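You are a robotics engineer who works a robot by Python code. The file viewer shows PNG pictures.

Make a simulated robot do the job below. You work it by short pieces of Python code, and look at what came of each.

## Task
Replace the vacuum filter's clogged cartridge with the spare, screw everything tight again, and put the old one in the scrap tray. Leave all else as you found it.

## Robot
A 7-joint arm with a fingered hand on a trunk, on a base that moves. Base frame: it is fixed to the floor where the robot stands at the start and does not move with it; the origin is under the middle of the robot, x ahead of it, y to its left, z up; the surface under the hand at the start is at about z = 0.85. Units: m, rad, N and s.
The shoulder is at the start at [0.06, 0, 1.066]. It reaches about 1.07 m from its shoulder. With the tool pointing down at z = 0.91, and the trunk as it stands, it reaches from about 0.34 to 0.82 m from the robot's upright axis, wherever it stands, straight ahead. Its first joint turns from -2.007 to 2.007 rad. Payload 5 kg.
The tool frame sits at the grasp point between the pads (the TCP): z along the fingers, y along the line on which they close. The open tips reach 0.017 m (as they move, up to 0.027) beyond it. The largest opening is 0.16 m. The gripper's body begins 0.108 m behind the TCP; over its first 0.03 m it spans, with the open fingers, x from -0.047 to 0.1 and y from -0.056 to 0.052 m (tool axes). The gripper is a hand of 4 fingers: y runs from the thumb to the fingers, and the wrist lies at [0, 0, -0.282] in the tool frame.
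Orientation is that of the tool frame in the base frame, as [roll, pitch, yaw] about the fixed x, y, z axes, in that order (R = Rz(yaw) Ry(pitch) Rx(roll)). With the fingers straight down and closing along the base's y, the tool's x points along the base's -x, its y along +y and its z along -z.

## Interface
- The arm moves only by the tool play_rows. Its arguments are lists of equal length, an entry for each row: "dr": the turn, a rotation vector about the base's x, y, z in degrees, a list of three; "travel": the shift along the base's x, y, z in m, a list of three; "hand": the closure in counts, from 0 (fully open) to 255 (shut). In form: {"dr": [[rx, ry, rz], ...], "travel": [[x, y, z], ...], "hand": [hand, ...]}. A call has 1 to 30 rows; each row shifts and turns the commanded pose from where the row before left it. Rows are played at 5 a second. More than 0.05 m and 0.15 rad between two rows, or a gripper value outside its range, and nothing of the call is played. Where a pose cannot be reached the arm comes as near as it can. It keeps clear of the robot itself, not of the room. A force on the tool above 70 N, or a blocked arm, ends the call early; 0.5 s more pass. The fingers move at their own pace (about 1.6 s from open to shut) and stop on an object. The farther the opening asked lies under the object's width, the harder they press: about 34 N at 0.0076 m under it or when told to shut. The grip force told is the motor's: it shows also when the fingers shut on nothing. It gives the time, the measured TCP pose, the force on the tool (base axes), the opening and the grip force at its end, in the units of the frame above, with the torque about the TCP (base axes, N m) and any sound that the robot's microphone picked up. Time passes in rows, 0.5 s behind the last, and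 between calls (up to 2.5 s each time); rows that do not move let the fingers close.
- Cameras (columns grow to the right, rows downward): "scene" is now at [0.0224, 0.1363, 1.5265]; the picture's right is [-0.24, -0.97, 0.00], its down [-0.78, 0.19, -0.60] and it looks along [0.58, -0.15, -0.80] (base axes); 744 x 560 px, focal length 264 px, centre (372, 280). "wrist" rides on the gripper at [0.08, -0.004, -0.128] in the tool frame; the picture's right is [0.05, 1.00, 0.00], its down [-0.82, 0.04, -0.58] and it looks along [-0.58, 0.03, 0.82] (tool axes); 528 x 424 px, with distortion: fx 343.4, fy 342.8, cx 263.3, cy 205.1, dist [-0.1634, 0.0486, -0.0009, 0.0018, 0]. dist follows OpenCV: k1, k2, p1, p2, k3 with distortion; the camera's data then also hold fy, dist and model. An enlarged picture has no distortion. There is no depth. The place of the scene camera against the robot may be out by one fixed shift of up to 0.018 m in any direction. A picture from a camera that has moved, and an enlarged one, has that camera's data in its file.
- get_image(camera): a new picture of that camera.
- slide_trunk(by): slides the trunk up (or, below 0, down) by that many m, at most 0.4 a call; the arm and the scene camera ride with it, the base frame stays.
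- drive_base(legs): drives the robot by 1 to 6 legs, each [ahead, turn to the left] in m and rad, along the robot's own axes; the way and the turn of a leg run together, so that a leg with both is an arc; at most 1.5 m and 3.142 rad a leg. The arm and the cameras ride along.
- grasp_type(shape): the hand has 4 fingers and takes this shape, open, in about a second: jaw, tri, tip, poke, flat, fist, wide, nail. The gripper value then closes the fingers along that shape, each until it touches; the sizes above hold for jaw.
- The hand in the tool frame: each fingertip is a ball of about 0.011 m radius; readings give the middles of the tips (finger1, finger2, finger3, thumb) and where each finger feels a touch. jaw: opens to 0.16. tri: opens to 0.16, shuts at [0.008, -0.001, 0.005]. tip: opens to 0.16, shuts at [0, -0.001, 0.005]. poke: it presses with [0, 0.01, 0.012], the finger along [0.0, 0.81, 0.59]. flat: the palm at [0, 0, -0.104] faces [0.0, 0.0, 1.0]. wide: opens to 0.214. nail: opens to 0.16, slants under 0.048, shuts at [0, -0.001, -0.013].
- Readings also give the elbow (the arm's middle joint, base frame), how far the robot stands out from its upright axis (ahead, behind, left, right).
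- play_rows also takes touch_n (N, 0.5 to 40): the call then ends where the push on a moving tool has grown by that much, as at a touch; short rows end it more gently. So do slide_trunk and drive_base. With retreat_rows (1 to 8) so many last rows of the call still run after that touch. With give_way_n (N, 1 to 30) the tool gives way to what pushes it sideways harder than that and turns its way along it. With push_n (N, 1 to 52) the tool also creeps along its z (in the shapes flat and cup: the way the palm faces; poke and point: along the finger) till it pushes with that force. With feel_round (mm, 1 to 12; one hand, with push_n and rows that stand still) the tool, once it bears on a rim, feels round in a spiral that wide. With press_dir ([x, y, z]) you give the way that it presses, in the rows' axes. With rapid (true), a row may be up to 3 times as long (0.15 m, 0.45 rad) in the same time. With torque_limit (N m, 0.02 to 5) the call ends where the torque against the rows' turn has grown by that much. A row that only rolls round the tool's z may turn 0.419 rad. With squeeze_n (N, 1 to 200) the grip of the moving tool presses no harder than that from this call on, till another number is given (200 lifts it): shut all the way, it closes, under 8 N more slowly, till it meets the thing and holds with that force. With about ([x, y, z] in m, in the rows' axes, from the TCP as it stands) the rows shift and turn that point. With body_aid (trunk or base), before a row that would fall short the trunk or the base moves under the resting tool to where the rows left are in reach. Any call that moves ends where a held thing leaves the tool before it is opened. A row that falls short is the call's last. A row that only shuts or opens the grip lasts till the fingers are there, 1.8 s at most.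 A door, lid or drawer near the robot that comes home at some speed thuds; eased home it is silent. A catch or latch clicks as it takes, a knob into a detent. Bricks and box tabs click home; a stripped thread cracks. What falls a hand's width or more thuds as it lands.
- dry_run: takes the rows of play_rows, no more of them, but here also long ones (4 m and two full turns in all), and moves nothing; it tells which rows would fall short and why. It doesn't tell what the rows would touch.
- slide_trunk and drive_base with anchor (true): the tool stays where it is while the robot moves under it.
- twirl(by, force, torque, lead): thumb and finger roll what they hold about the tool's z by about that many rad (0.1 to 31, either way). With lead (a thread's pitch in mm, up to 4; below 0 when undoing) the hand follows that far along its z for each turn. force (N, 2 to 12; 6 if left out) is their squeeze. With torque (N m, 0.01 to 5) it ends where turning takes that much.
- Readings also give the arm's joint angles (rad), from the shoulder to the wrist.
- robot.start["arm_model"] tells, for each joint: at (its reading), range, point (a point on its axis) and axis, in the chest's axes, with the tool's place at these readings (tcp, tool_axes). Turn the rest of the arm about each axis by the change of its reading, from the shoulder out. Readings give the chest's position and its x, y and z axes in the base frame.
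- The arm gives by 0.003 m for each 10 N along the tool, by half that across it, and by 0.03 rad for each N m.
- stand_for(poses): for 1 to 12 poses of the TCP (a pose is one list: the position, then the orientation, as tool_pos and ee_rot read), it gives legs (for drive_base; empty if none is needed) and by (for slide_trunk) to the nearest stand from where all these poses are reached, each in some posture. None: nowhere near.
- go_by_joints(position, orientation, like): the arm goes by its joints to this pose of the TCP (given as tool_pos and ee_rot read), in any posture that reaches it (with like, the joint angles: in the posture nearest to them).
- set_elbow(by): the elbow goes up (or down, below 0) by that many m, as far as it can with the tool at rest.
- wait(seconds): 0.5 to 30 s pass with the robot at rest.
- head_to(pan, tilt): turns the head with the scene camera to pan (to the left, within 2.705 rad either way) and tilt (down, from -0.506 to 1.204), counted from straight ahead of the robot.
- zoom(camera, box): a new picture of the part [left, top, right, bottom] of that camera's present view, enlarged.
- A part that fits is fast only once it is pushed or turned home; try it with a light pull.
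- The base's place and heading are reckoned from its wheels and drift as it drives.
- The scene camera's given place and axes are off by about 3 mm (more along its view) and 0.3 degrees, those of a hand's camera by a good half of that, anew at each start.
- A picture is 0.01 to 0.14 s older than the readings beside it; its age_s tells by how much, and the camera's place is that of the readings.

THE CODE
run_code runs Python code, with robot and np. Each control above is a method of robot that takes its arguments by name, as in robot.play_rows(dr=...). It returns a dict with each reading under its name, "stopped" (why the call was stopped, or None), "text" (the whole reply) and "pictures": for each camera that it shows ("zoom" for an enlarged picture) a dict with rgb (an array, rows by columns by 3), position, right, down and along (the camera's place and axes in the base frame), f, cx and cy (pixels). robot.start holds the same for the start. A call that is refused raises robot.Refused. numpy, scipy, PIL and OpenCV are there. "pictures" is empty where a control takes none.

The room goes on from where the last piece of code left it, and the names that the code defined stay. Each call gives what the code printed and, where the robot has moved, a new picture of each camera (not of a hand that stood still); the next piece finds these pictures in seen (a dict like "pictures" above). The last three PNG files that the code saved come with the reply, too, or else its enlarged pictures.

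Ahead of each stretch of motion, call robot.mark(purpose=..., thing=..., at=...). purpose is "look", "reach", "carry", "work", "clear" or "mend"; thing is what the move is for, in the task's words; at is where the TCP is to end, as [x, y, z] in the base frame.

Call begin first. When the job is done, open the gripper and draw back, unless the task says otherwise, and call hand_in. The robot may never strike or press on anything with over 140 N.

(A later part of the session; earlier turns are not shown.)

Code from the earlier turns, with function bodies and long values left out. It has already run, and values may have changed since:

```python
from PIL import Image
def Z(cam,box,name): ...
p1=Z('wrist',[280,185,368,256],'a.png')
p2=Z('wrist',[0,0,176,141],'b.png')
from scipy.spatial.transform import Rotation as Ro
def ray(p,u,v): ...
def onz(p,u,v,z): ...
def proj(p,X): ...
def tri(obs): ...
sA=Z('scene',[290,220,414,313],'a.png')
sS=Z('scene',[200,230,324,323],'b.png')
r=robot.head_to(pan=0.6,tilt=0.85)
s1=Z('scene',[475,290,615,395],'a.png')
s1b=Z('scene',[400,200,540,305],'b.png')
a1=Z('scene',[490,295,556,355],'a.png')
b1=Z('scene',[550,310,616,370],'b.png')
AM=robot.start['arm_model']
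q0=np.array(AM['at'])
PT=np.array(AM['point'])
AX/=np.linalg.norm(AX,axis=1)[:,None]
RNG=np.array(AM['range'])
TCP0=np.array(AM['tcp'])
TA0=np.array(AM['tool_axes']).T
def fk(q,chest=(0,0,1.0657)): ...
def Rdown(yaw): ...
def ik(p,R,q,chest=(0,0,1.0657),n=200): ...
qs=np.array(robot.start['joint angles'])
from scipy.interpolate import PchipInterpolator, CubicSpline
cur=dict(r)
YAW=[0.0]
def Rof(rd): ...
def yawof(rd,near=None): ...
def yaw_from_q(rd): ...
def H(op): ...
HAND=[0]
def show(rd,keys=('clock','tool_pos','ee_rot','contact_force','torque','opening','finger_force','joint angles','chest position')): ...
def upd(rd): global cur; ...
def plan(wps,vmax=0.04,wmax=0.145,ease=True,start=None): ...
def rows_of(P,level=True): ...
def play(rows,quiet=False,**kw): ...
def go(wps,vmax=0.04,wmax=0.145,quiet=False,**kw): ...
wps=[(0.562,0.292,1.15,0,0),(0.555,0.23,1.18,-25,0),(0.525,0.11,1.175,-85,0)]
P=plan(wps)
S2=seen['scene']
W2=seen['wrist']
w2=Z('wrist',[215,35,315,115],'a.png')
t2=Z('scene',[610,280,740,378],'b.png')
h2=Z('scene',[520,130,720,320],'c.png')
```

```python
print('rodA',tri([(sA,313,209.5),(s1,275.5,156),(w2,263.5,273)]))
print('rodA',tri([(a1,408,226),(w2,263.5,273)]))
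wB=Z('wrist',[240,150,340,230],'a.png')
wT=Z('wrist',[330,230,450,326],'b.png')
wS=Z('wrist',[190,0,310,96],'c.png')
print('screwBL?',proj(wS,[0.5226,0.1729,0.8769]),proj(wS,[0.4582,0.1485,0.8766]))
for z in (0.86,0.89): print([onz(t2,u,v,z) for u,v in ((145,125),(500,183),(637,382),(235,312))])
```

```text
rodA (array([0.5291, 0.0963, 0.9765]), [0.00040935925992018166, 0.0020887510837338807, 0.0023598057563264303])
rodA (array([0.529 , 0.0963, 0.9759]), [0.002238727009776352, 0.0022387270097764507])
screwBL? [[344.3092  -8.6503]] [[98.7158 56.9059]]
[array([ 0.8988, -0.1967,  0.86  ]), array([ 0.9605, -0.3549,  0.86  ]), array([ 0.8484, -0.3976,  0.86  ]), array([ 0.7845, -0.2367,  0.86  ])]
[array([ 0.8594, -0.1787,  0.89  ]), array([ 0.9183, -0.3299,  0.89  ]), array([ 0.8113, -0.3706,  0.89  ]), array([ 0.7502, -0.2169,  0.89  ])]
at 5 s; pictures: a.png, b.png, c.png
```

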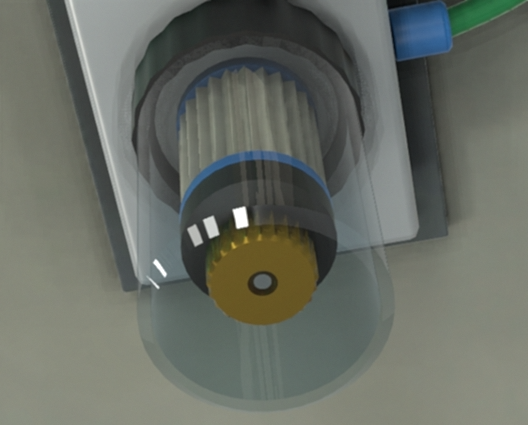

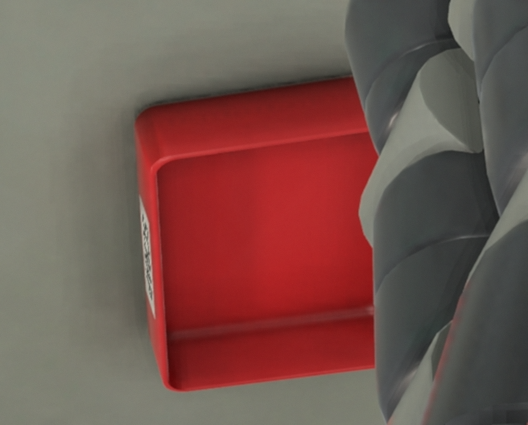

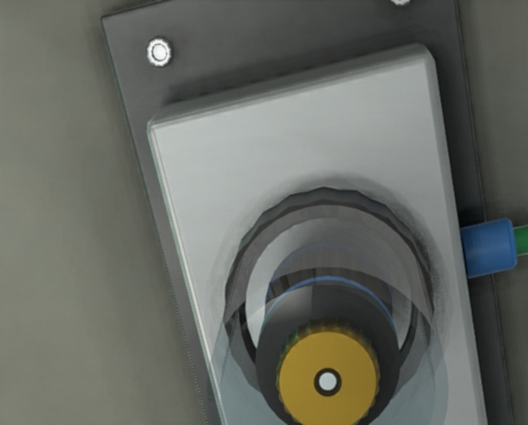

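```python
from scipy.optimize import least_squares
def sh(p,o):
    q=dict(p);q['position']=np.array(p['position'])+o;return q
OBS={'rodA':[(sA,313,209.5,1),(a1,408,226,1),(w2,263.5,273,0)],
 'rodB':[(b1,436,200,1),(wB,262.5,281,0)],
 'screwFL':[(sA,251,472,1),(s1,42.5,311.5,1),(wS,158.5,51,0)],
 'blockFL':[(sA,274,429,1),(s1,91,294,1),(wS,151,126,0)],
 'spare':[(sS,286,67,1),(s1b,246,272,1),(p1,274,301,0)],
 'cardTR':[(s1b,490,334,1),(p2,110,326,0)],
 'trayFL':[(t2,235,312,1),(wT,156,162,0)],
 'trayFR':[(t2,634,381,1),(wT,170,389,0)]}
def solve_off(OBS):
    def res(o):
        out=[]
        for k,ob in OBS.items():
            X,e=tri([((sh(p,o) if s else p),u,v) for p,u,v,s in ob]); out+=e
        return np.r_[np.array(out)/0.001,o/0.012]
    o=least_squares(res,np.zeros(3)+1e-3).x
    for k,ob in OBS.items():
        X,e=tri([((sh(p,o) if s else p),u,v) for p,u,v,s in ob]); print(k,X,np.array(e))
    return o
OFF=solve_off(OBS);print(OFF)
```

```text
rodA [0.5288 0.0982 0.9746] [0.0005 0.0006 0.0001]
rodB [ 0.5779 -0.0341  0.974 ] [0.0002 0.0002]
screwFL [0.4722 0.1503 0.8555] [0.0008 0.0009 0.0002]
blockFL [0.4744 0.1354 0.8855] [0.0004 0.0001 0.0004]
spare [0.7276 0.3826 0.9042] [0.0006 0.0007 0.0001]
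cardTR [0.5092 0.2255 1.1136] [0.0008 0.0008]
trayFL [ 0.7581 -0.2165  0.88  ] [0.0005 0.0005]
trayFR [ 0.8126 -0.3647  0.8851] [0.0002 0.0002]
[ 0.0052  0.0021 -0.0081]
at 5 s; pictures: none, as the robot has not moved
```

```python
robot.mark(purpose='reach',thing='bowl of filter A',at=[0.529,0.098,0.96])
rd=go([(0.529,0.098,1.12,-135,H(0.125)),(0.529,0.098,1.05,-195,H(0.10))],touch_n=None) if False else go([(0.529,0.098,1.125,-140,H(0.125)),(0.529,0.098,1.05,-195,H(0.10))])
print(rd['fingertips'])
c=proj(rd['pictures']['wrist'],[0.529,0.098,0.96])[0];print(c)
w3=Z('wrist',[c[0]-100,c[1]-80,c[0]+100,c[1]+80],'a.png')
```

```text
stopped: None | yaw -195.4
clock: 8.2; tool_pos: [0.5285, 0.0987, 1.0498]; ee_rot: [3.142, -0.001, -0.269]; contact_force: [-0.4, -0.4, 0.3]; torque: [-0.04, 0.01, 0.0]; opening: 0.0994; finger_force: 0.0; joint angles: [-0.361, 0.159, -0.171, 1.798, -0.372, 1.405, 1.621]; chest position: [-0.0001, 0.0007, 1.0657]
   joints allow a turn about the tool's z of: [1.396, -4.712]
[[0.0298, 0.0604, 0.0058], [0.0001, 0.0598, 0.0058], [-0.03, 0.06, 0.0058], [-0.0005, -0.0621, 0.0033]]
Traceback (most recent call last):
  File "code14", line 4, in <module>
    c=proj(rd['pictures']['wrist'],[0.529,0.098,0.96])[0];print(c)
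           ~~~~~~~~~~~~~~^^^^^^^^^
KeyError: 'wrist'
at 8 s; pictures: scene, wrist
```

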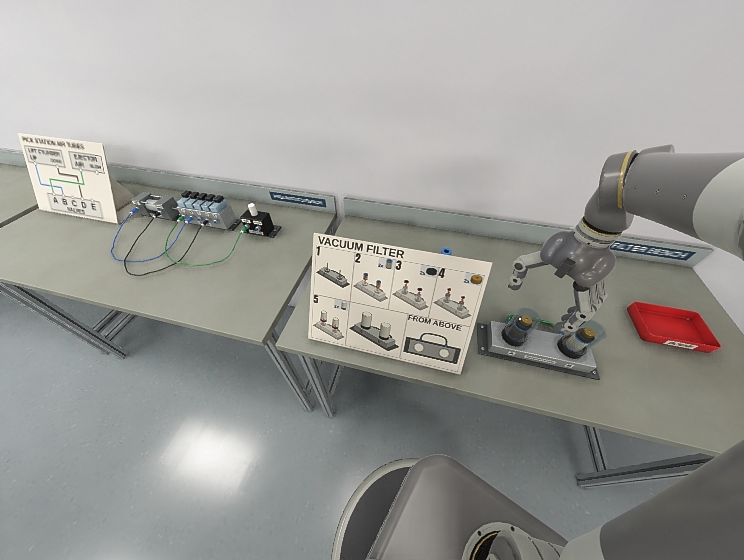

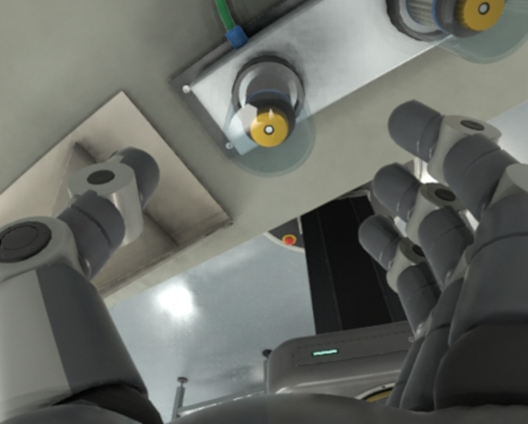

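```python
W3=seen['wrist']
w3=Z('wrist',[190,50,350,178],'a.png')
def blob(p,c,rad,thr=None,dark=False):
    g=p['rgb'].astype(float).mean(2);y,x=np.mgrid[:g.shape[0],:g.shape[1]]
    m=(x-c[0])**2+(y-c[1])**2<rad**2
    t=(g[m].max()+g[m].min())/2 if thr is None else thr
    k=m&((g<t) if dark else (g>t))
    return x[k].mean(),y[k].mean(),2*np.sqrt(k.sum()/np.pi)
print(proj(w3,[0.529,0.098,0.975]))
s3=Z('scene',[480,220,640,365],'b.png')
```

```text
[[247.2817 249.7772]]
at 8 s; pictures: a.png, b.png
```

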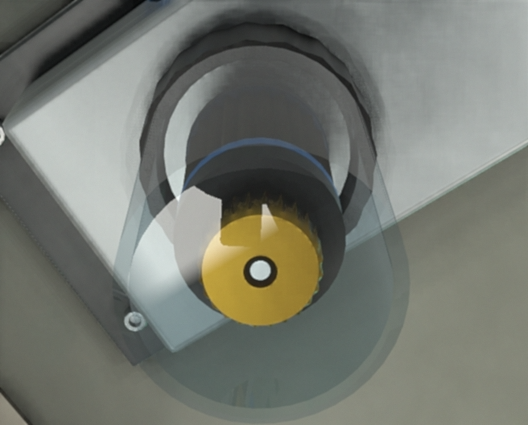

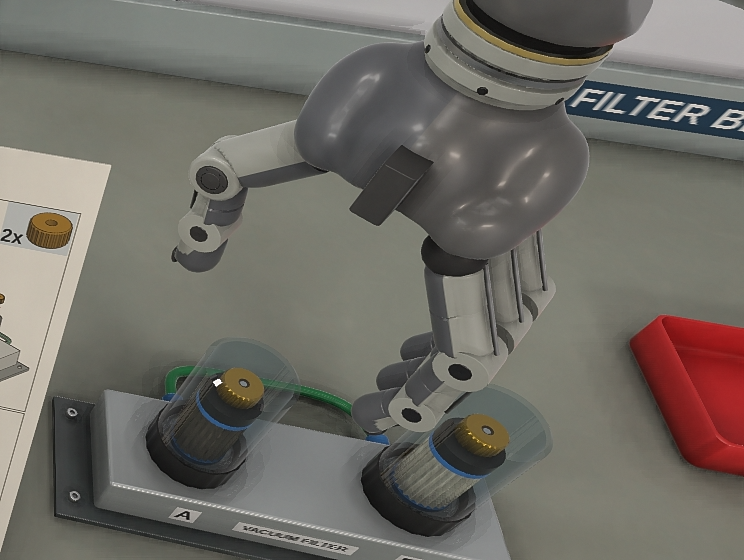

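```python
w3b=Z('wrist',[160,10,290,114],'a.png')
w3c=Z('wrist',[400,0,528,103],'b.png')
print(blob(w3,(260,270),16),blob(w2,(263.5,273),16),blob(wB,(262.5,281),14))
```

```text
(np.float64(259.80124223602485), np.float64(269.8198757763975), np.float64(20.248040236149336)) (np.float64(263.80216802168025), np.float64(272.5934959349593), np.float64(21.675455981530703)) (np.float64(262.11387900355874), np.float64(278.5409252669039), np.float64(18.91508160359296))
at 8 s; pictures: a.png, b.png
```

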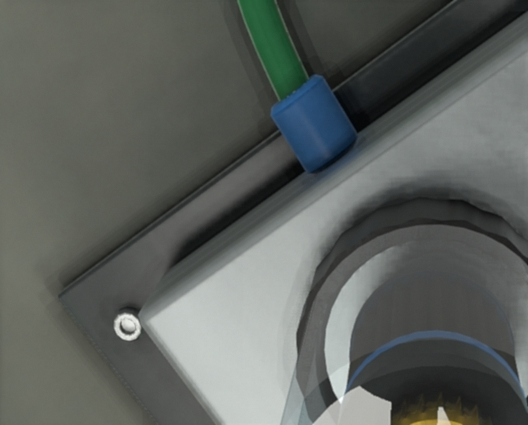

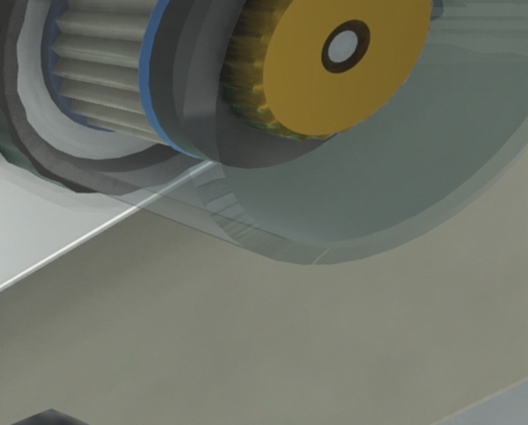

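```python
OBS['rodA'].append((w3,259.8,269.8,0))
OBS['rodB'].append((w3c,343,47,0))
OBS['screwFL'].append((w3,134,321,0))
OBS['screwBL']=[(sA,184,378,1),(s1,38.5,197,1),(w3b,126.5,326,0)]
def corr(p,s,x=None):
    x=CAL if x is None else x
    M=np.array([p['right'],p['down'],p['along']],float).T
    q=dict(p)
    if s: t=x[0:3]+M@x[3:6]; rv=x[6:9]
    else: t=M@x[9:12]; rv=x[12:15]
    M2=M@Ro.from_rotvec(rv).as_matrix()
    q['position']=np.array(p['position'])+t;q['right'],q['down'],q['along']=M2.T
    return q
SIG=np.r_[[0.009]*3,0.003,0.003,0.005,[0.005]*3,0.0017,0.0017,0.003,[0.003]*3]
def bundle(OBS,extra=None):
    names=list(OBS)
    X0=[tri([(p,u,v) for p,u,v,s in OBS[k]])[0] for k in names]
    def res(z):
        x=z[:15];out=[x/SIG]
        for i,k in enumerate(names):
            X=z[15+3*i:18+3*i]
            for p,u,v,s in OBS[k]:
                q=corr(p,s,x);o,d=ray(q,u,v)
                w=0.0005 if k.startswith(('rod','screw','spare')) else 0.0015
                out.append(np.cross(X-o,d)/w)
        if extra: out.append(extra(x))
        return np.concatenate(out)
    s=least_squares(res,np.r_[np.zeros(15),np.concatenate(X0)],x_scale=0.001)
    C=np.linalg.inv(s.jac.T@s.jac);sd=np.sqrt(np.diag(C))
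    for i,k in enumerate(names):
        X=s.x[15+3*i:18+3*i]
        print(k,X,'sd',sd[15+3*i:18+3*i],np.array([np.linalg.norm(np.cross(X-ray(corr(p,t,s.x[:15]),u,v)[0],ray(corr(p,t,s.x[:15]),u,v)[1]))*1000 for p,u,v,t in OBS[k]]).round(1))
    print(s.x[:15],s.cost)
    return s.x[:15],{k:s.x[15+3*i:18+3*i] for i,k in enumerate(names)}
CAL,PTS=bundle(OBS)
```

```text
rodA [0.5261 0.0986 0.9782] sd [0.0004 0.0004 0.0027] [0.2 0.3 0.1 0. ]
rodB [ 0.5742 -0.0315  0.9788] sd [0.0007 0.0012 0.003 ] [0.1 0.2 0.2]
screwFL [0.4696 0.1501 0.8614] sd [0.0005 0.0005 0.0029] [0.1 0.2 0.3 0. ]
blockFL [0.4719 0.1354 0.8908] sd [0.0014 0.001  0.0038] [0.5 0.7 0.4]
spare [0.7314 0.3814 0.9007] sd [0.0046 0.0017 0.0056] [0.1 0.2 0.2]
cardTR [0.5081 0.225  1.1157] sd [0.0021 0.0015 0.0034] [0. 0.]
trayFL [ 0.7528 -0.2128  0.885 ] sd [0.0041 0.0046 0.0058] [0.4 0.4]
trayFR [ 0.8073 -0.3602  0.8896] sd [0.005  0.0067 0.0062] [0.1 0.1]
screwBL [0.5349 0.1743 0.861 ] sd [0.0005 0.0005 0.003 ] [0.1 0.1 0.1]
[ 0.0086  0.0031 -0.0092 -0.0008  0.0006  0.0021 -0.0009  0.0031  0.0007 -0.0019  0.0002 -0.0008 -0.0008 -0.0019 -0.0019] 3.637768947245768
at 8 s; pictures: none, as the robot has not moved
```

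```python
A=np.array([0.5261,0.0986])
rd=go([(A[0],A[1],1.01,-240,H(0.09)),(A[0],A[1],0.962,-260,H(0.085))],vmax=0.025)
rd=play(dict(dr=[[0,0,0]]*3,travel=[[0,0,0]]*3,hand=[255]*3))
print(rd['text'])
Z('scene',[470,240,630,385],'a.png')
```

```text
stopped: None | yaw -259.7
clock: 10.7; tool_pos: [0.5277, 0.0984, 0.9601]; ee_rot: [3.141, 0.001, -1.391]; contact_force: [0.8, 0.6, -0.1]; torque: [0.0, 0.04, -0.02]; opening: 0.0849; finger_force: 0.1; joint angles: [-0.447, 0.251, -0.276, 1.93, -0.225, 1.138, 2.786]; chest position: [-0.0001, 0.0005, 1.0657]
   joints allow a turn about the tool's z of: [2.094, -6.283]
stopped: None | yaw -259.6
clock: 13.2; tool_pos: [0.5275, 0.0985, 0.9602]; ee_rot: [3.141, 0.002, -1.389]; contact_force: [1.0, 0.5, -0.2]; torque: [-0.01, 0.03, -0.04]; opening: 0.0425; finger_force: 33.9; joint angles: [-0.447, 0.251, -0.274, 1.93, -0.225, 1.138, 2.784]; chest position: [-0.0001, 0.0006, 1.0657]
   mean force: [-0.19, -0.05, 0.11] / touch: [[0.0235, 0.0181, 0.0058], [0.0003, 0.0309, 0.0066], [-0.0221, 0.021, 0.0054], [-0.0004, -0.0259, 0.0029]] / joints allow a turn about the tool's z of: [2.094, -6.283]
clock: 13.2
tool_pos: [0.5275, 0.0985, 0.9602]
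ee_rot: [3.141, 0.002, -1.389]
contact_force: [1.0, 0.5, -0.2]
mean force: [-0.19, -0.05, 0.11]
torque: [-0.01, 0.03, -0.04]
opening: 0.0425
finger_force: 33.9
shape: jaw
fingertips: [[0.0297, 0.0229, 0.0063], [0.0001, 0.0391, 0.0066], [-0.0302, 0.0251, 0.0064], [-0.0001, -0.0356, 0.0048]]
touch: [[0.0235, 0.0181, 0.0058], [0.0003, 0.0309, 0.0066], [-0.0221, 0.021, 0.0054], [-0.0004, -0.0259, 0.0029]]
joint angles: [-0.447, 0.251, -0.274, 1.93, -0.225, 1.138, 2.784]
elbow: [0.1815, 0.0505, 1.4325]
joints allow a turn about the tool's z of: [2.094, -6.283]
trunk travel left (down, up): [-0.675, 0.315]
robot x, y, heading: [-0.0018, -0.0024, 0.002]
stands out: [0.615, 0.302, 0.345, 0.345]
chest position: [-0.0001, 0.0006, 1.0657]
chest axes: [[1.0, 0.0, -0.0001], [0.0, 1.0, -0.0001], [0.0001, 0.0001, 1.0]]
head pan, tilt: [0.602, 0.848]
at 13 s; pictures: scene, wrist, a.png
```

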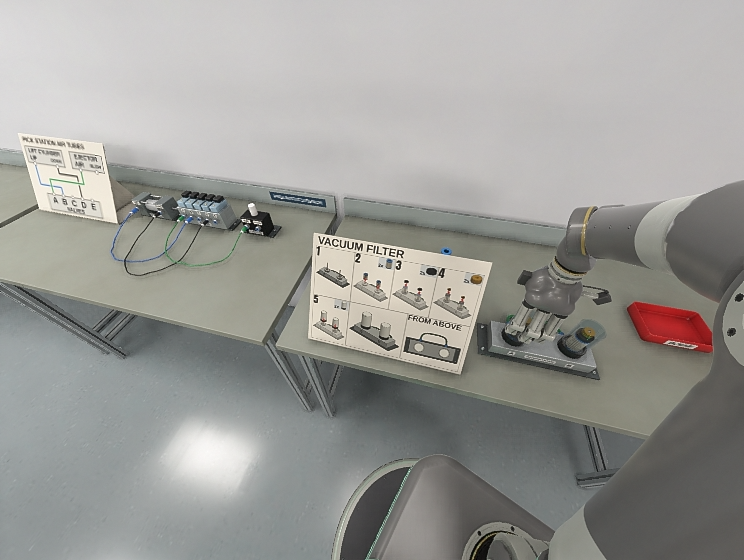

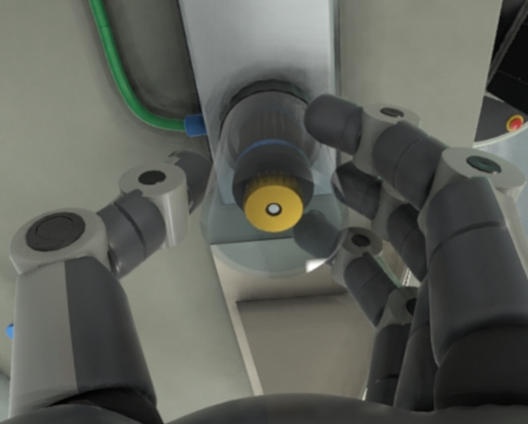

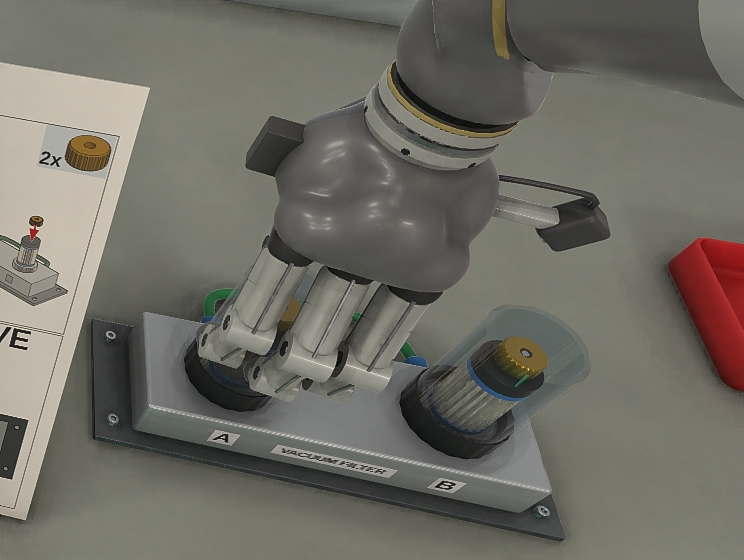

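```python
def circ(rd):
    T=np.array(rd['fingertips'])[:,:2]
    s=least_squares(lambda z:np.linalg.norm(T-z[:2],axis=1)-z[2],[0,0,0.03]).x
    w=Rof(rd)@np.r_[s[:2],0]
    return s,w,np.array(rd['tool_pos'])+w
print(circ(cur))
def turn(deg,step,dz=0.0,about=None,hand=None,ramp=True,**kw):
    n=int(np.ceil(abs(deg)/step));w=np.ones(n)
    if ramp and n>1: w=np.r_[0.4,np.ones(max(n-1,1)),0.6]
    w=w/w.sum()
    while abs(deg)*w.max()>step+1e-6:
        w=np.insert(w,1,w.max());w/=w.sum()
    h=HAND[0] if hand is None else hand
    rows=dict(dr=[[0,0,float(deg*a)] for a in w],travel=[[0,0,float(dz*a)] for a in w],hand=[h]*len(w))
    if about is not None: kw['about']=[float(a) for a in about]
    return play(rows,**kw)
robot.mark(purpose='work',thing='bowl of filter A',at=[0.526,0.099,0.962])
rd=turn(70,8,dz=0.0004,about=circ(cur)[1],torque_limit=2.5)
print(circ(cur))
```

```text
(array([-0.0011,  0.0017,  0.0374]), array([-0.0019,  0.0007,  0.    ]), array([0.5256, 0.0992, 0.9602]))
stopped: None | yaw -189.5
clock: 15.6; tool_pos: [0.5265, 0.1009, 0.9603]; ee_rot: [3.138, 0.002, -0.165]; contact_force: [-5.0, 1.6, -0.3]; torque: [-0.05, 0.07, -0.05]; opening: 0.0408; finger_force: 34.0; joint angles: [-0.311, 0.244, -0.108, 1.932, -0.279, 1.138, 1.614]; chest position: [-0.0004, 0.0008, 1.0657]
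   touch: [[0.0245, 0.0175, 0.006], [0.0009, 0.0309, 0.0063], [-0.0231, 0.0194, 0.0068], [-0.0013, -0.0251, 0.0042]] / joints allow a turn about the tool's z of: [3.316, -5.061]
(array([-0.0005,  0.0027,  0.036 ]), array([-0.0009, -0.0026,  0.    ]), array([0.5256, 0.0983, 0.9603]))
at 16 s; pictures: scene, wrist
```

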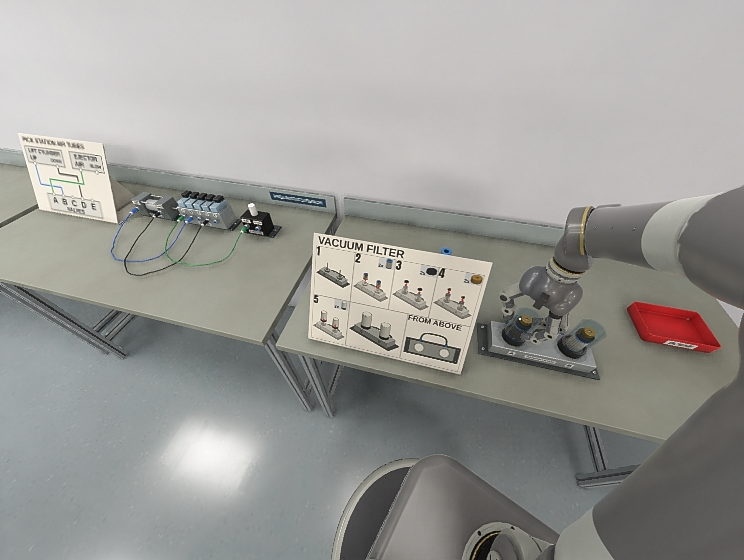

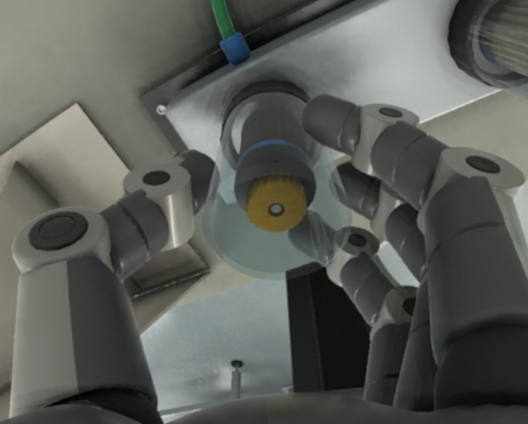

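```python
hh=corr(h2,1)
Rr=Rdown(np.radians(-84.8));P_=np.array([0.525,0.109,1.1772])
for u,v in ((163,120),(170,165),(205,108),(567,180),(515,245)):
    o,d=ray(hh,u,v);t=-((o-P_)@Rr[:,1])/(d@Rr[:,1]);print(Rr.T@(o+t*d-P_))
try:
    rd=turn(130,15,dz=0.0007,about=circ(cur)[1],torque_limit=1.5,touch_n=15)
except robot.Refused as e: print(e)
print(circ(cur))
```

```text
[ 0.1034 -0.     -0.1454]
[ 0.0895 -0.     -0.123 ]
[ 0.0879 -0.     -0.1556]
[-0.0621 -0.     -0.1569]
[-0.0658 -0.     -0.1231]
stopped: None | yaw -59.7
clock: 18.0; tool_pos: [0.5225, 0.0966, 0.9606]; ee_rot: [3.139, 0.004, 2.099]; contact_force: [-4.3, -1.8, -2.2]; torque: [0.05, 0.01, -0.01]; opening: 0.0405; finger_force: 34.2; joint angles: [-0.052, 0.23, 0.175, 1.95, -0.358, 1.127, -0.581]; chest position: [-0.0003, 0.0004, 1.0657]
   touch: [[0.0245, 0.0179, 0.0063], [0.0015, 0.031, 0.0061], [-0.0234, 0.0188, 0.0055], [-0.0004, -0.025, 0.004]] / joints allow a turn about the tool's z of: [3.665, -2.793]
(array([-0.0003,  0.0027,  0.036 ]), array([0.0025, 0.0011, 0.    ]), array([0.525 , 0.0977, 0.9606]))
at 18 s; pictures: scene, wrist
```

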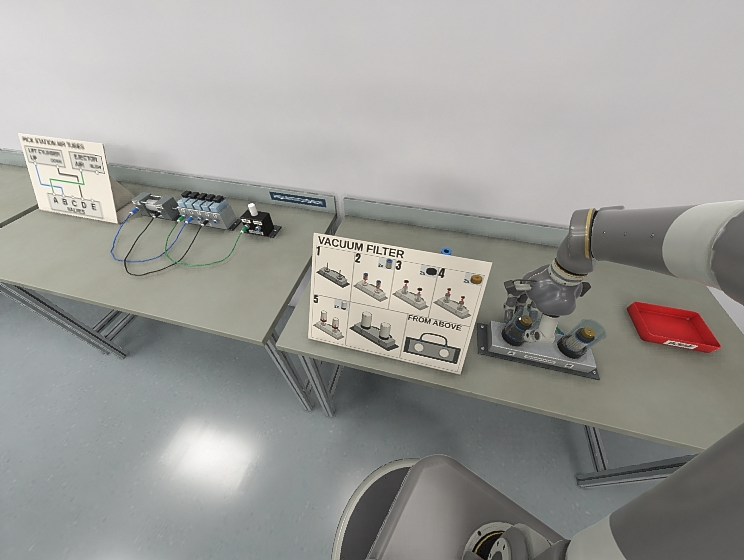

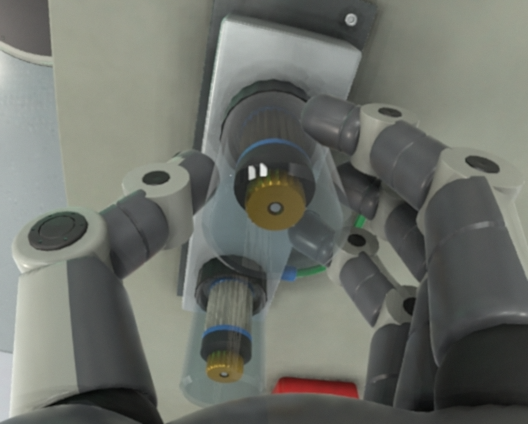

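```python
rd=turn(135,18,dz=0.0007,about=circ(cur)[1],torque_limit=1.5,touch_n=15)
print(circ(cur))
z1=Z('scene',[470,260,610,385],'a.png')
```

```text
stopped: None | yaw 75.5
clock: 20.4; tool_pos: [0.5278, 0.0973, 0.9618]; ee_rot: [-3.14, -0.001, -1.823]; contact_force: [-1.8, -0.4, -0.6]; torque: [0.1, 0.14, -0.04]; opening: 0.0406; finger_force: 33.9; joint angles: [0.222, 0.271, 0.489, 1.927, -0.466, 1.152, -2.869]; chest position: [-0.0001, 0.0007, 1.0657]
   touch: [[0.0241, 0.0182, 0.0053], [0.0006, 0.0311, 0.0059], [-0.0227, 0.0193, 0.0057], [-0.0011, -0.0252, 0.004]] / joints allow a turn about the tool's z of: [6.109, -0.175]
(array([-0.0003,  0.0027,  0.036 ]), array([-0.0025,  0.001 , -0.    ]), array([0.5253, 0.0983, 0.9618]))
at 20 s; pictures: scene, wrist, a.png
```

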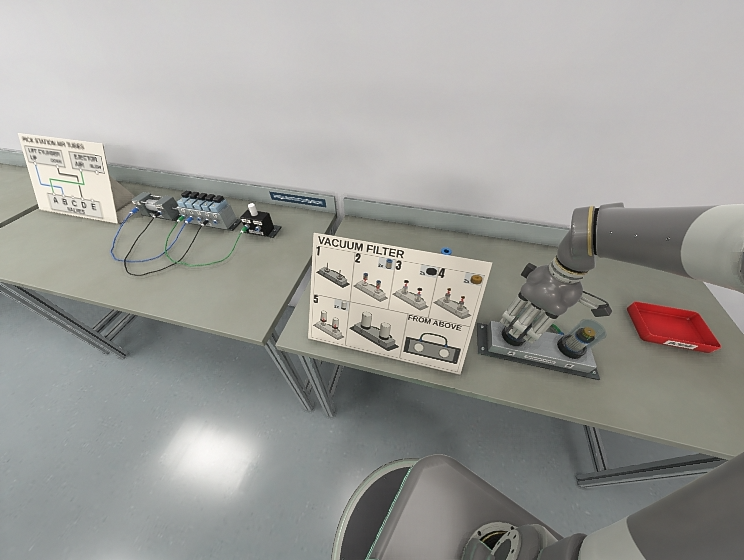

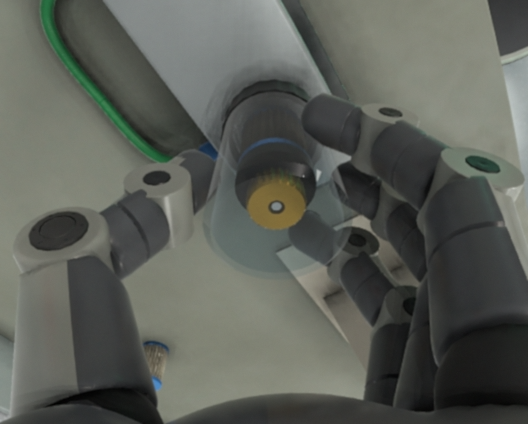

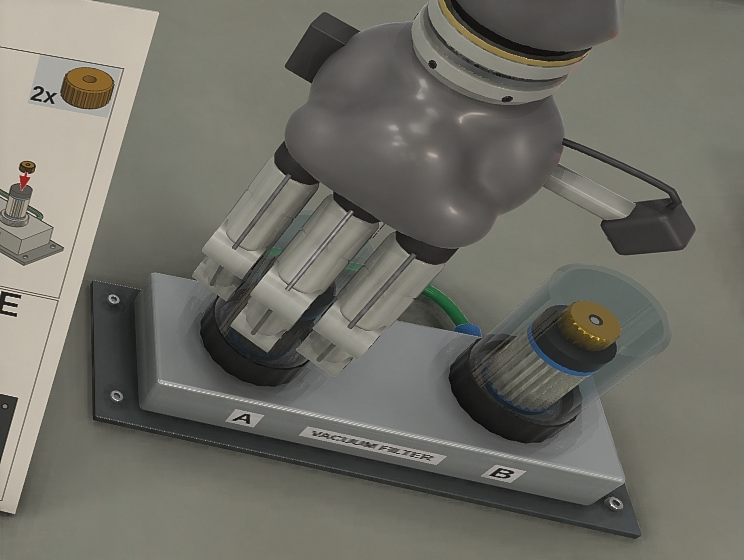

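```python
def line(d,step,hand=None,still=0,**kw):
    d=np.array(d,float);n=max(1,int(np.ceil(np.linalg.norm(d)/step-1e-9)));h=HAND[0] if hand is None else hand
    return play(dict(dr=[[0,0,0]]*(n+still),travel=[(d/n).tolist()]*n+[[0,0,0]]*still,hand=[h]*(n+still)),**kw)
rd=line([0,0,0.004],0.0015,touch_n=6)
```

```text
stopped: stopped in row 3: the force on the tool changed by as much as was asked; the commanded pose now lies on the row's line, as far along as the tool got | yaw 75.5
clock: 21.6; tool_pos: [0.5278, 0.0972, 0.9618]; ee_rot: [3.135, 0.001, -1.823]; contact_force: [-1.6, -1.0, 0.4]; torque: [0.05, 0.06, 0.01]; opening: 0.0402; finger_force: 33.7; joint angles: [0.222, 0.272, 0.489, 1.923, -0.466, 1.157, -2.869]; chest position: [-0.0002, 0.0006, 1.0658]
   touch: [[0.0237, 0.018, 0.0057], [0.0013, 0.0319, 0.0062], [-0.0227, 0.0185, 0.006], [-0.0012, -0.0251, 0.0042]] / joints allow a turn about the tool's z of: [6.109, -0.175] / stopped in row 3: the force on the tool changed by as much as was asked; the commanded pose now lies on the row's line, as far along as the tool got
at 22 s; pictures: scene, wrist
```

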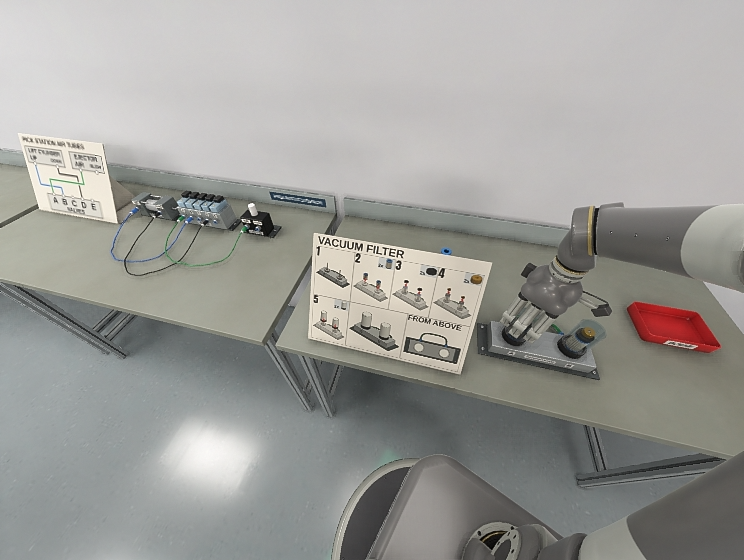

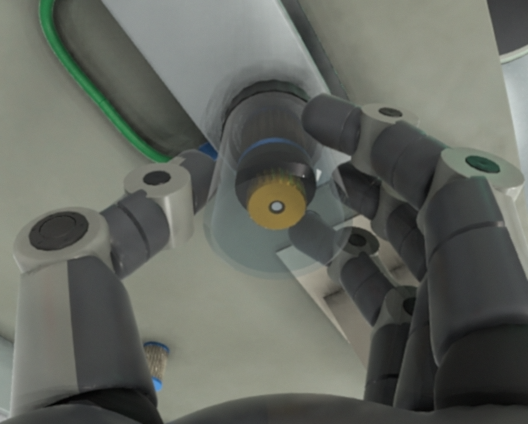

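```python
def grip(h,**kw):
    return play(dict(dr=[[0,0,0]],travel=[[0,0,0]],hand=[h]),**kw)
def rewind(deg,op,to=None,step=23):
    h=H(op);n=int(np.ceil(abs(deg)/step));w=np.r_[0.5,np.ones(n-1),0.5];w/=w.sum()
    d=np.zeros(3) if to is None else np.array(to)-np.array(cur['tool_pos'])
    rows=dict(dr=[[0,0,0]]+[[0,0,float(deg*a)] for a in w]+[[0,0,0]],travel=[[0,0,0]]+[(d*a).tolist() for a in w]+[[0,0,0]],hand=[h]*(len(w)+1)+[h])
    for k in rows: rows[k]=rows[k][:-1]
    return play(rows)
A=np.array([0.5255,0.0985])
rd=rewind(-335,0.074,to=[A[0],A[1],0.9618])
rd=grip(255,squeeze_n=20)
print(circ(cur))
rd=turn(170,20,dz=0.0017,about=circ(cur)[1],torque_limit=1.5,touch_n=15)
print(circ(cur))
```

```text
stopped: None | yaw -260.0
clock: 26.4; tool_pos: [0.5256, 0.0975, 0.9637]; ee_rot: [3.139, 0.002, -1.396]; contact_force: [-0.6, -0.1, 0.5]; torque: [-0.01, -0.01, 0.0]; opening: 0.0738; finger_force: 0.0; joint angles: [-0.473, 0.246, -0.302, 1.929, -0.223, 1.152, 2.782]; chest position: [-0.0, 0.0007, 1.0657]
   joints allow a turn about the tool's z of: [0.175, -6.283]
stopped: None | yaw -259.6
clock: 27.9; tool_pos: [0.5253, 0.0976, 0.9637]; ee_rot: [3.138, 0.004, -1.39]; contact_force: [-0.5, 0.4, 0.7]; torque: [-0.02, -0.03, 0.03]; opening: 0.0493; finger_force: 0.1; joint angles: [-0.471, 0.246, -0.3, 1.929, -0.225, 1.154, 2.777]; chest position: [-0.0001, 0.0006, 1.0657]
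   mean force: [-0.05, -0.04, 0.24] / joints allow a turn about the tool's z of: [0.175, -6.283]
(array([-0.0002, -0.0001,  0.0408]), array([0.    , 0.0002, 0.    ]), array([0.5253, 0.0978, 0.9637]))
stopped: None | yaw -89.2
clock: 30.4; tool_pos: [0.5264, 0.0943, 0.9646]; ee_rot: [3.141, 0.003, 1.584]; contact_force: [-0.6, -9.8, 0.4]; torque: [-0.08, -0.09, -0.05]; opening: 0.0393; finger_force: 19.4; joint angles: [-0.131, 0.232, 0.082, 1.932, -0.339, 1.147, -0.098]; chest position: [0.0017, -0.0003, 1.0661]
   touch: [[0.0257, 0.017, 0.0058], [-0.0003, 0.028, 0.0057], [-0.0228, 0.009, 0.007], [0.0008, -0.0299, 0.0041]] / joints allow a turn about the tool's z of: [3.142, -3.316]
(array([ 0.0035, -0.0012,  0.0368]), array([-0.0013,  0.0035, -0.    ]), array([0.5251, 0.0978, 0.9646]))
at 30 s; pictures: scene, wrist
```

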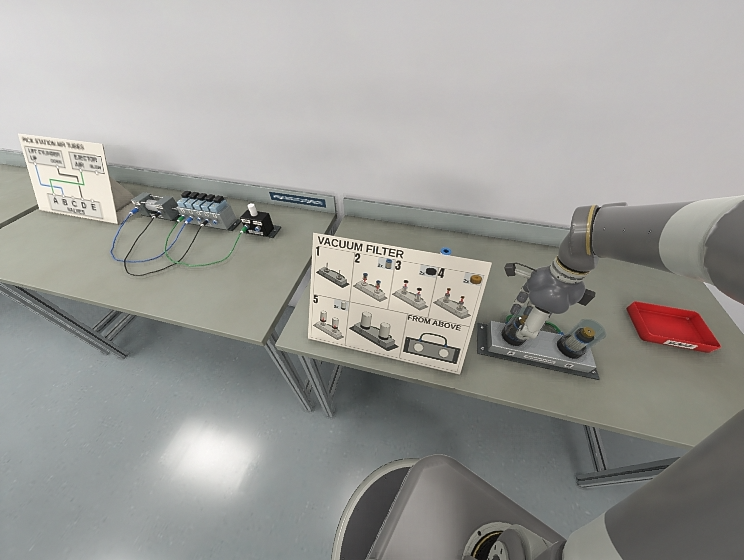

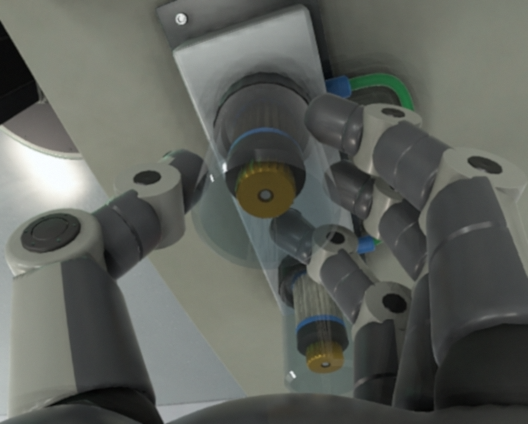

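```python
w=np.r_[0.5,np.ones(7),0.6];w/=w.sum()
rows=dict(dr=[[0,0,float(163*a)] for a in w],travel=[[0,0,float(0.0022*a)] for a in w],hand=[255]*len(w))
rows['travel'][0][0]+=0.0005;rows['travel'][0][1]-=0.003
rd=play(rows,about=[-0.0013,0.0035,0],torque_limit=1.5,touch_n=18)
print(circ(cur))
z1=Z('scene',[470,260,610,385],'a.png')
```

```text
Traceback (most recent call last):
  File "code24", line 4, in <module>
    rd=play(rows,about=[-0.0013,0.0035,0],torque_limit=1.5,touch_n=18)
  File "code10", line 48, in play
    rd=upd(robot.play_rows(**{k:v[i:i+30] for k,v in rows.items()},**kw))
           ~~~~~~~~~~~~~~~^^^^^^^^^^^^^^^^^^^^^^^^^^^^^^^^^^^^^^^^^^^^^^
Refused: row 1 steps farther than a row can; nothing moved
at 30 s; pictures: scene, wrist
```

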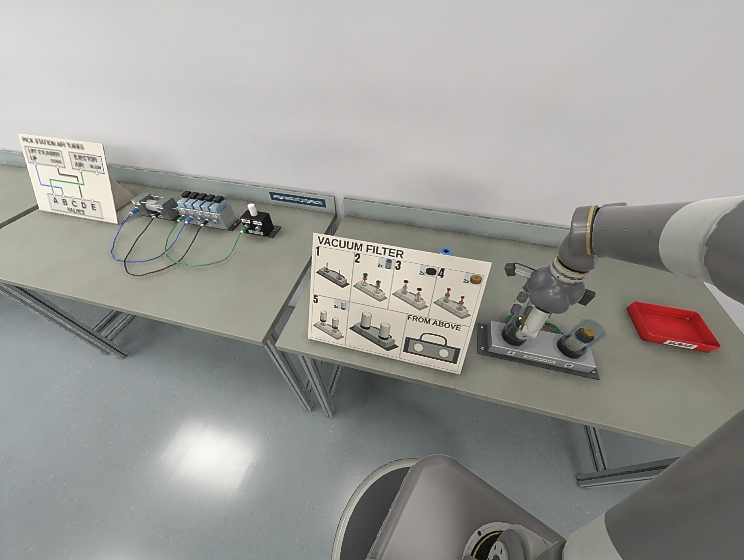

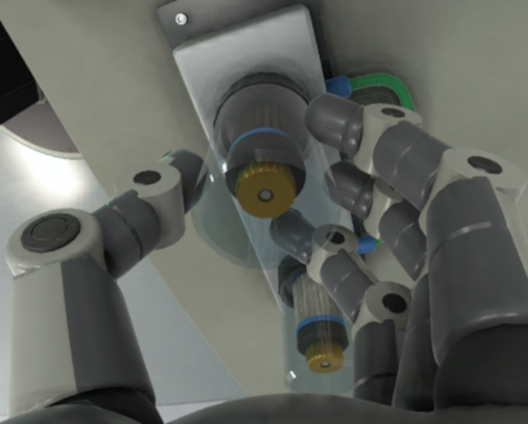

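```python
ang=[7]+[19.5]*7+[13,6.5]
rows=dict(dr=[[0,0,float(a)] for a in ang],travel=[[0,0,float(0.0022*a/163)] for a in ang],hand=[255]*len(ang))
rows['travel'][0][0]+=0.0005;rows['travel'][0][1]-=0.003
rd=play(rows,about=[-0.0013,0.0035,0],torque_limit=1.5,touch_n=18)
print(circ(cur))
z1=Z('scene',[470,260,610,385],'a.png')
```

```text
stopped: None | yaw 73.4
clock: 32.8; tool_pos: [0.5239, 0.1026, 0.9657]; ee_rot: [3.14, 0.004, -1.861]; contact_force: [0.3, -2.2, -1.5]; torque: [0.0, 0.02, -0.06]; opening: 0.0388; finger_force: 19.9; joint angles: [0.19, 0.253, 0.461, 1.93, -0.445, 1.157, -2.84]; chest position: [-0.0007, -0.0003, 1.0657]
   touch: [[0.0262, 0.0174, 0.0059], [0.0004, 0.0272, 0.0066], [-0.0228, 0.0098, 0.0075], [0.001, -0.03, 0.0038]] / joints allow a turn about the tool's z of: [6.109, -0.175]
(array([ 0.0042, -0.0017,  0.0363]), array([ 0.0004, -0.0045, -0.    ]), array([0.5243, 0.0981, 0.9657]))
at 33 s; pictures: scene, wrist, a.png
```

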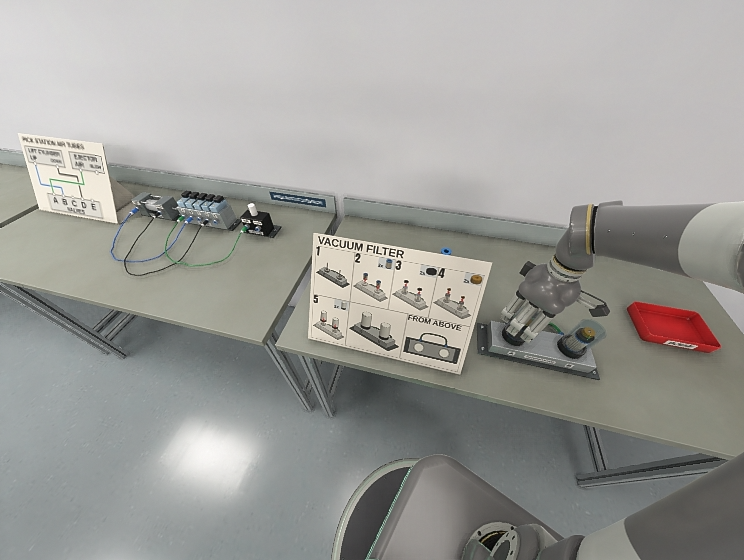

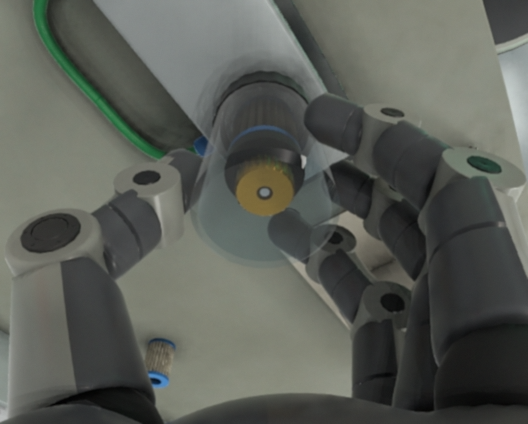

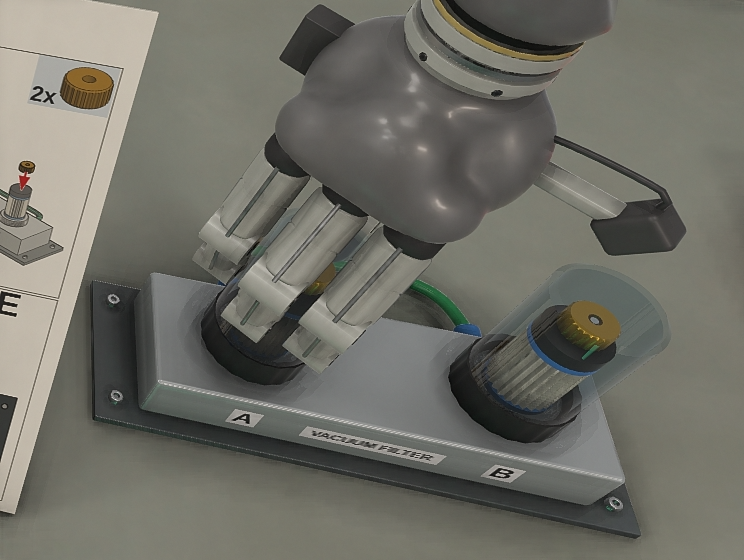

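```python
rd=line([0,0,0.005],0.0017,touch_n=6)
a2=Z('scene',[490,295,556,355],'a.png')
Image.fromarray(a1['rgb']).save('b.png')
```

```text
stopped: stopped in row 3: the force on the tool changed by as much as was asked; the commanded pose now lies on the row's line, as far along as the tool got | yaw 73.4
clock: 33.9; tool_pos: [0.524, 0.1025, 0.9657]; ee_rot: [3.138, 0.002, -1.86]; contact_force: [0.7, -1.2, -1.3]; torque: [0.01, 0.04, -0.04]; opening: 0.0387; finger_force: 20.9; joint angles: [0.19, 0.257, 0.461, 1.927, -0.445, 1.161, -2.84]; chest position: [-0.0008, -0.0002, 1.0658]
   touch: [[0.0251, 0.017, 0.0062], [0.0009, 0.0264, 0.0061], [-0.0228, 0.0102, 0.0064], [0.0009, -0.0297, 0.0044]] / joints allow a turn about the tool's z of: [6.109, -0.175] / stopped in row 3: the force on the tool changed by as much as was asked; the commanded pose now lies on the row's line, as far along as the tool got
at 34 s; pictures: scene, wrist, a.png, b.png
```

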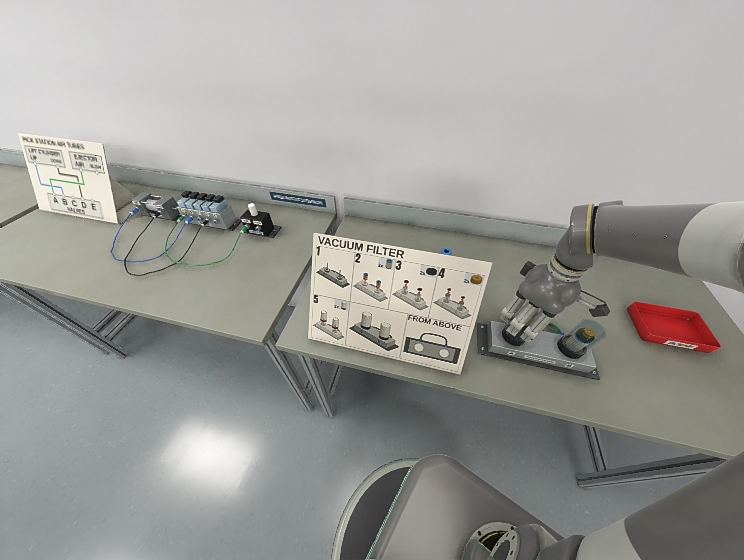

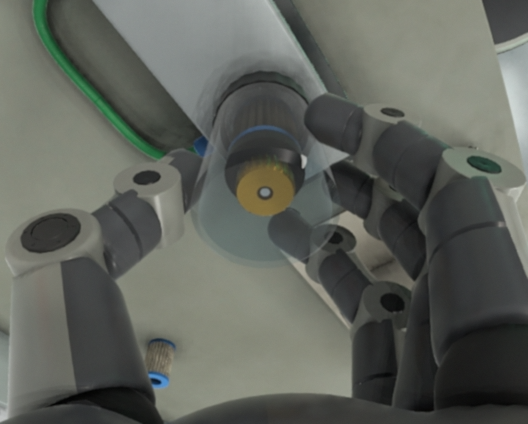

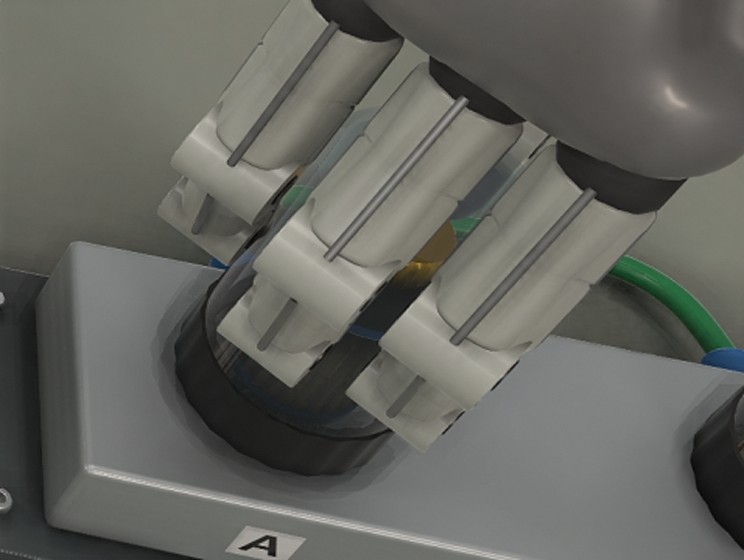

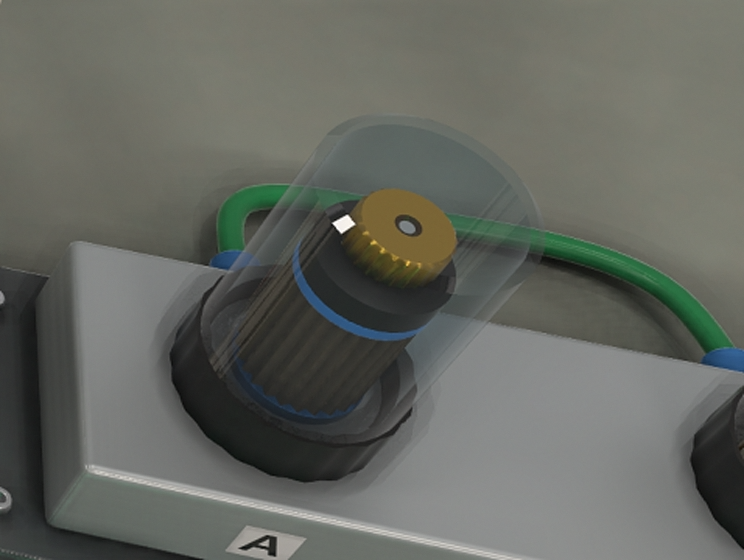

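```python
def close(sq,maxn=3,h=255,**kw):
    rd=play(dict(dr=[[0,0,0]]*3,travel=[[0,0,0]]*3,hand=[h]*3),squeeze_n=sq,quiet=True,**kw)
    for i in range(maxn):
        if rd['finger_force']>0.7*min(sq,34):break
        rd=play(dict(dr=[[0,0,0]],travel=[[0,0,0]],hand=[h]),quiet=True)
    show(rd);return rd
rd=rewind(-333,0.072,to=[A[0],A[1],0.9650])
rd=close(30)
print(circ(cur))
if cur['finger_force']>20:
    rd=turn(170,21,dz=0.002,about=circ(cur)[1],torque_limit=1.5,touch_n=15)
    print(circ(cur))
```

```text
stopped: None | yaw -259.9
clock: 38.6; tool_pos: [0.5257, 0.0985, 0.9652]; ee_rot: [3.139, 0.002, -1.394]; contact_force: [-0.2, 0.1, -0.4]; torque: [0.01, 0.0, -0.02]; opening: 0.0727; finger_force: 0.2; joint angles: [-0.476, 0.243, -0.304, 1.929, -0.227, 1.155, 2.78]; chest position: [-0.0008, -0.0001, 1.0657]
   joints allow a turn about the tool's z of: [2.094, -5.934]
stopped: None | yaw -259.6
clock: 41.6; tool_pos: [0.5263, 0.098, 0.9658]; ee_rot: [3.137, 0.002, -1.389]; contact_force: [0.0, 0.5, 0.0]; torque: [-0.12, 0.09, 0.03]; opening: 0.0425; finger_force: 30.0; joint angles: [-0.475, 0.244, -0.304, 1.927, -0.23, 1.159, 2.775]; chest position: [-0.0007, -0.0001, 1.0657]
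   mean force: [-0.32, 0.0, -0.04] / touch: [[0.0245, 0.0168, 0.0062], [-0.0011, 0.029, 0.0064], [-0.0239, 0.0149, 0.0058], [0.0018, -0.0284, 0.0043]] / joints allow a turn about the tool's z of: [2.094, -5.934]
(array([ 0.0005, -0.0001,  0.0369]), array([ 0.0002, -0.0005, -0.    ]), array([0.5265, 0.0975, 0.9658]))
stopped: None | yaw -89.2
clock: 44.1; tool_pos: [0.5238, 0.0973, 0.9674]; ee_rot: [3.136, -0.001, 1.584]; contact_force: [-3.4, 0.8, -3.5]; torque: [0.06, -0.1, -0.06]; opening: 0.042; finger_force: 29.9; joint angles: [-0.14, 0.227, 0.075, 1.936, -0.333, 1.143, -0.099]; chest position: [-0.0009, -0.0002, 1.0657]
   touch: [[0.0251, 0.0155, 0.0061], [-0.0004, 0.0284, 0.0057], [-0.0239, 0.0137, 0.0051], [0.0019, -0.0288, 0.0039]] / joints allow a turn about the tool's z of: [5.061, -2.967]
(array([ 0.0009, -0.0009,  0.0373]), array([-0.0009,  0.0009, -0.    ]), array([0.5229, 0.0982, 0.9674]))
at 44 s; pictures: scene, wrist
```

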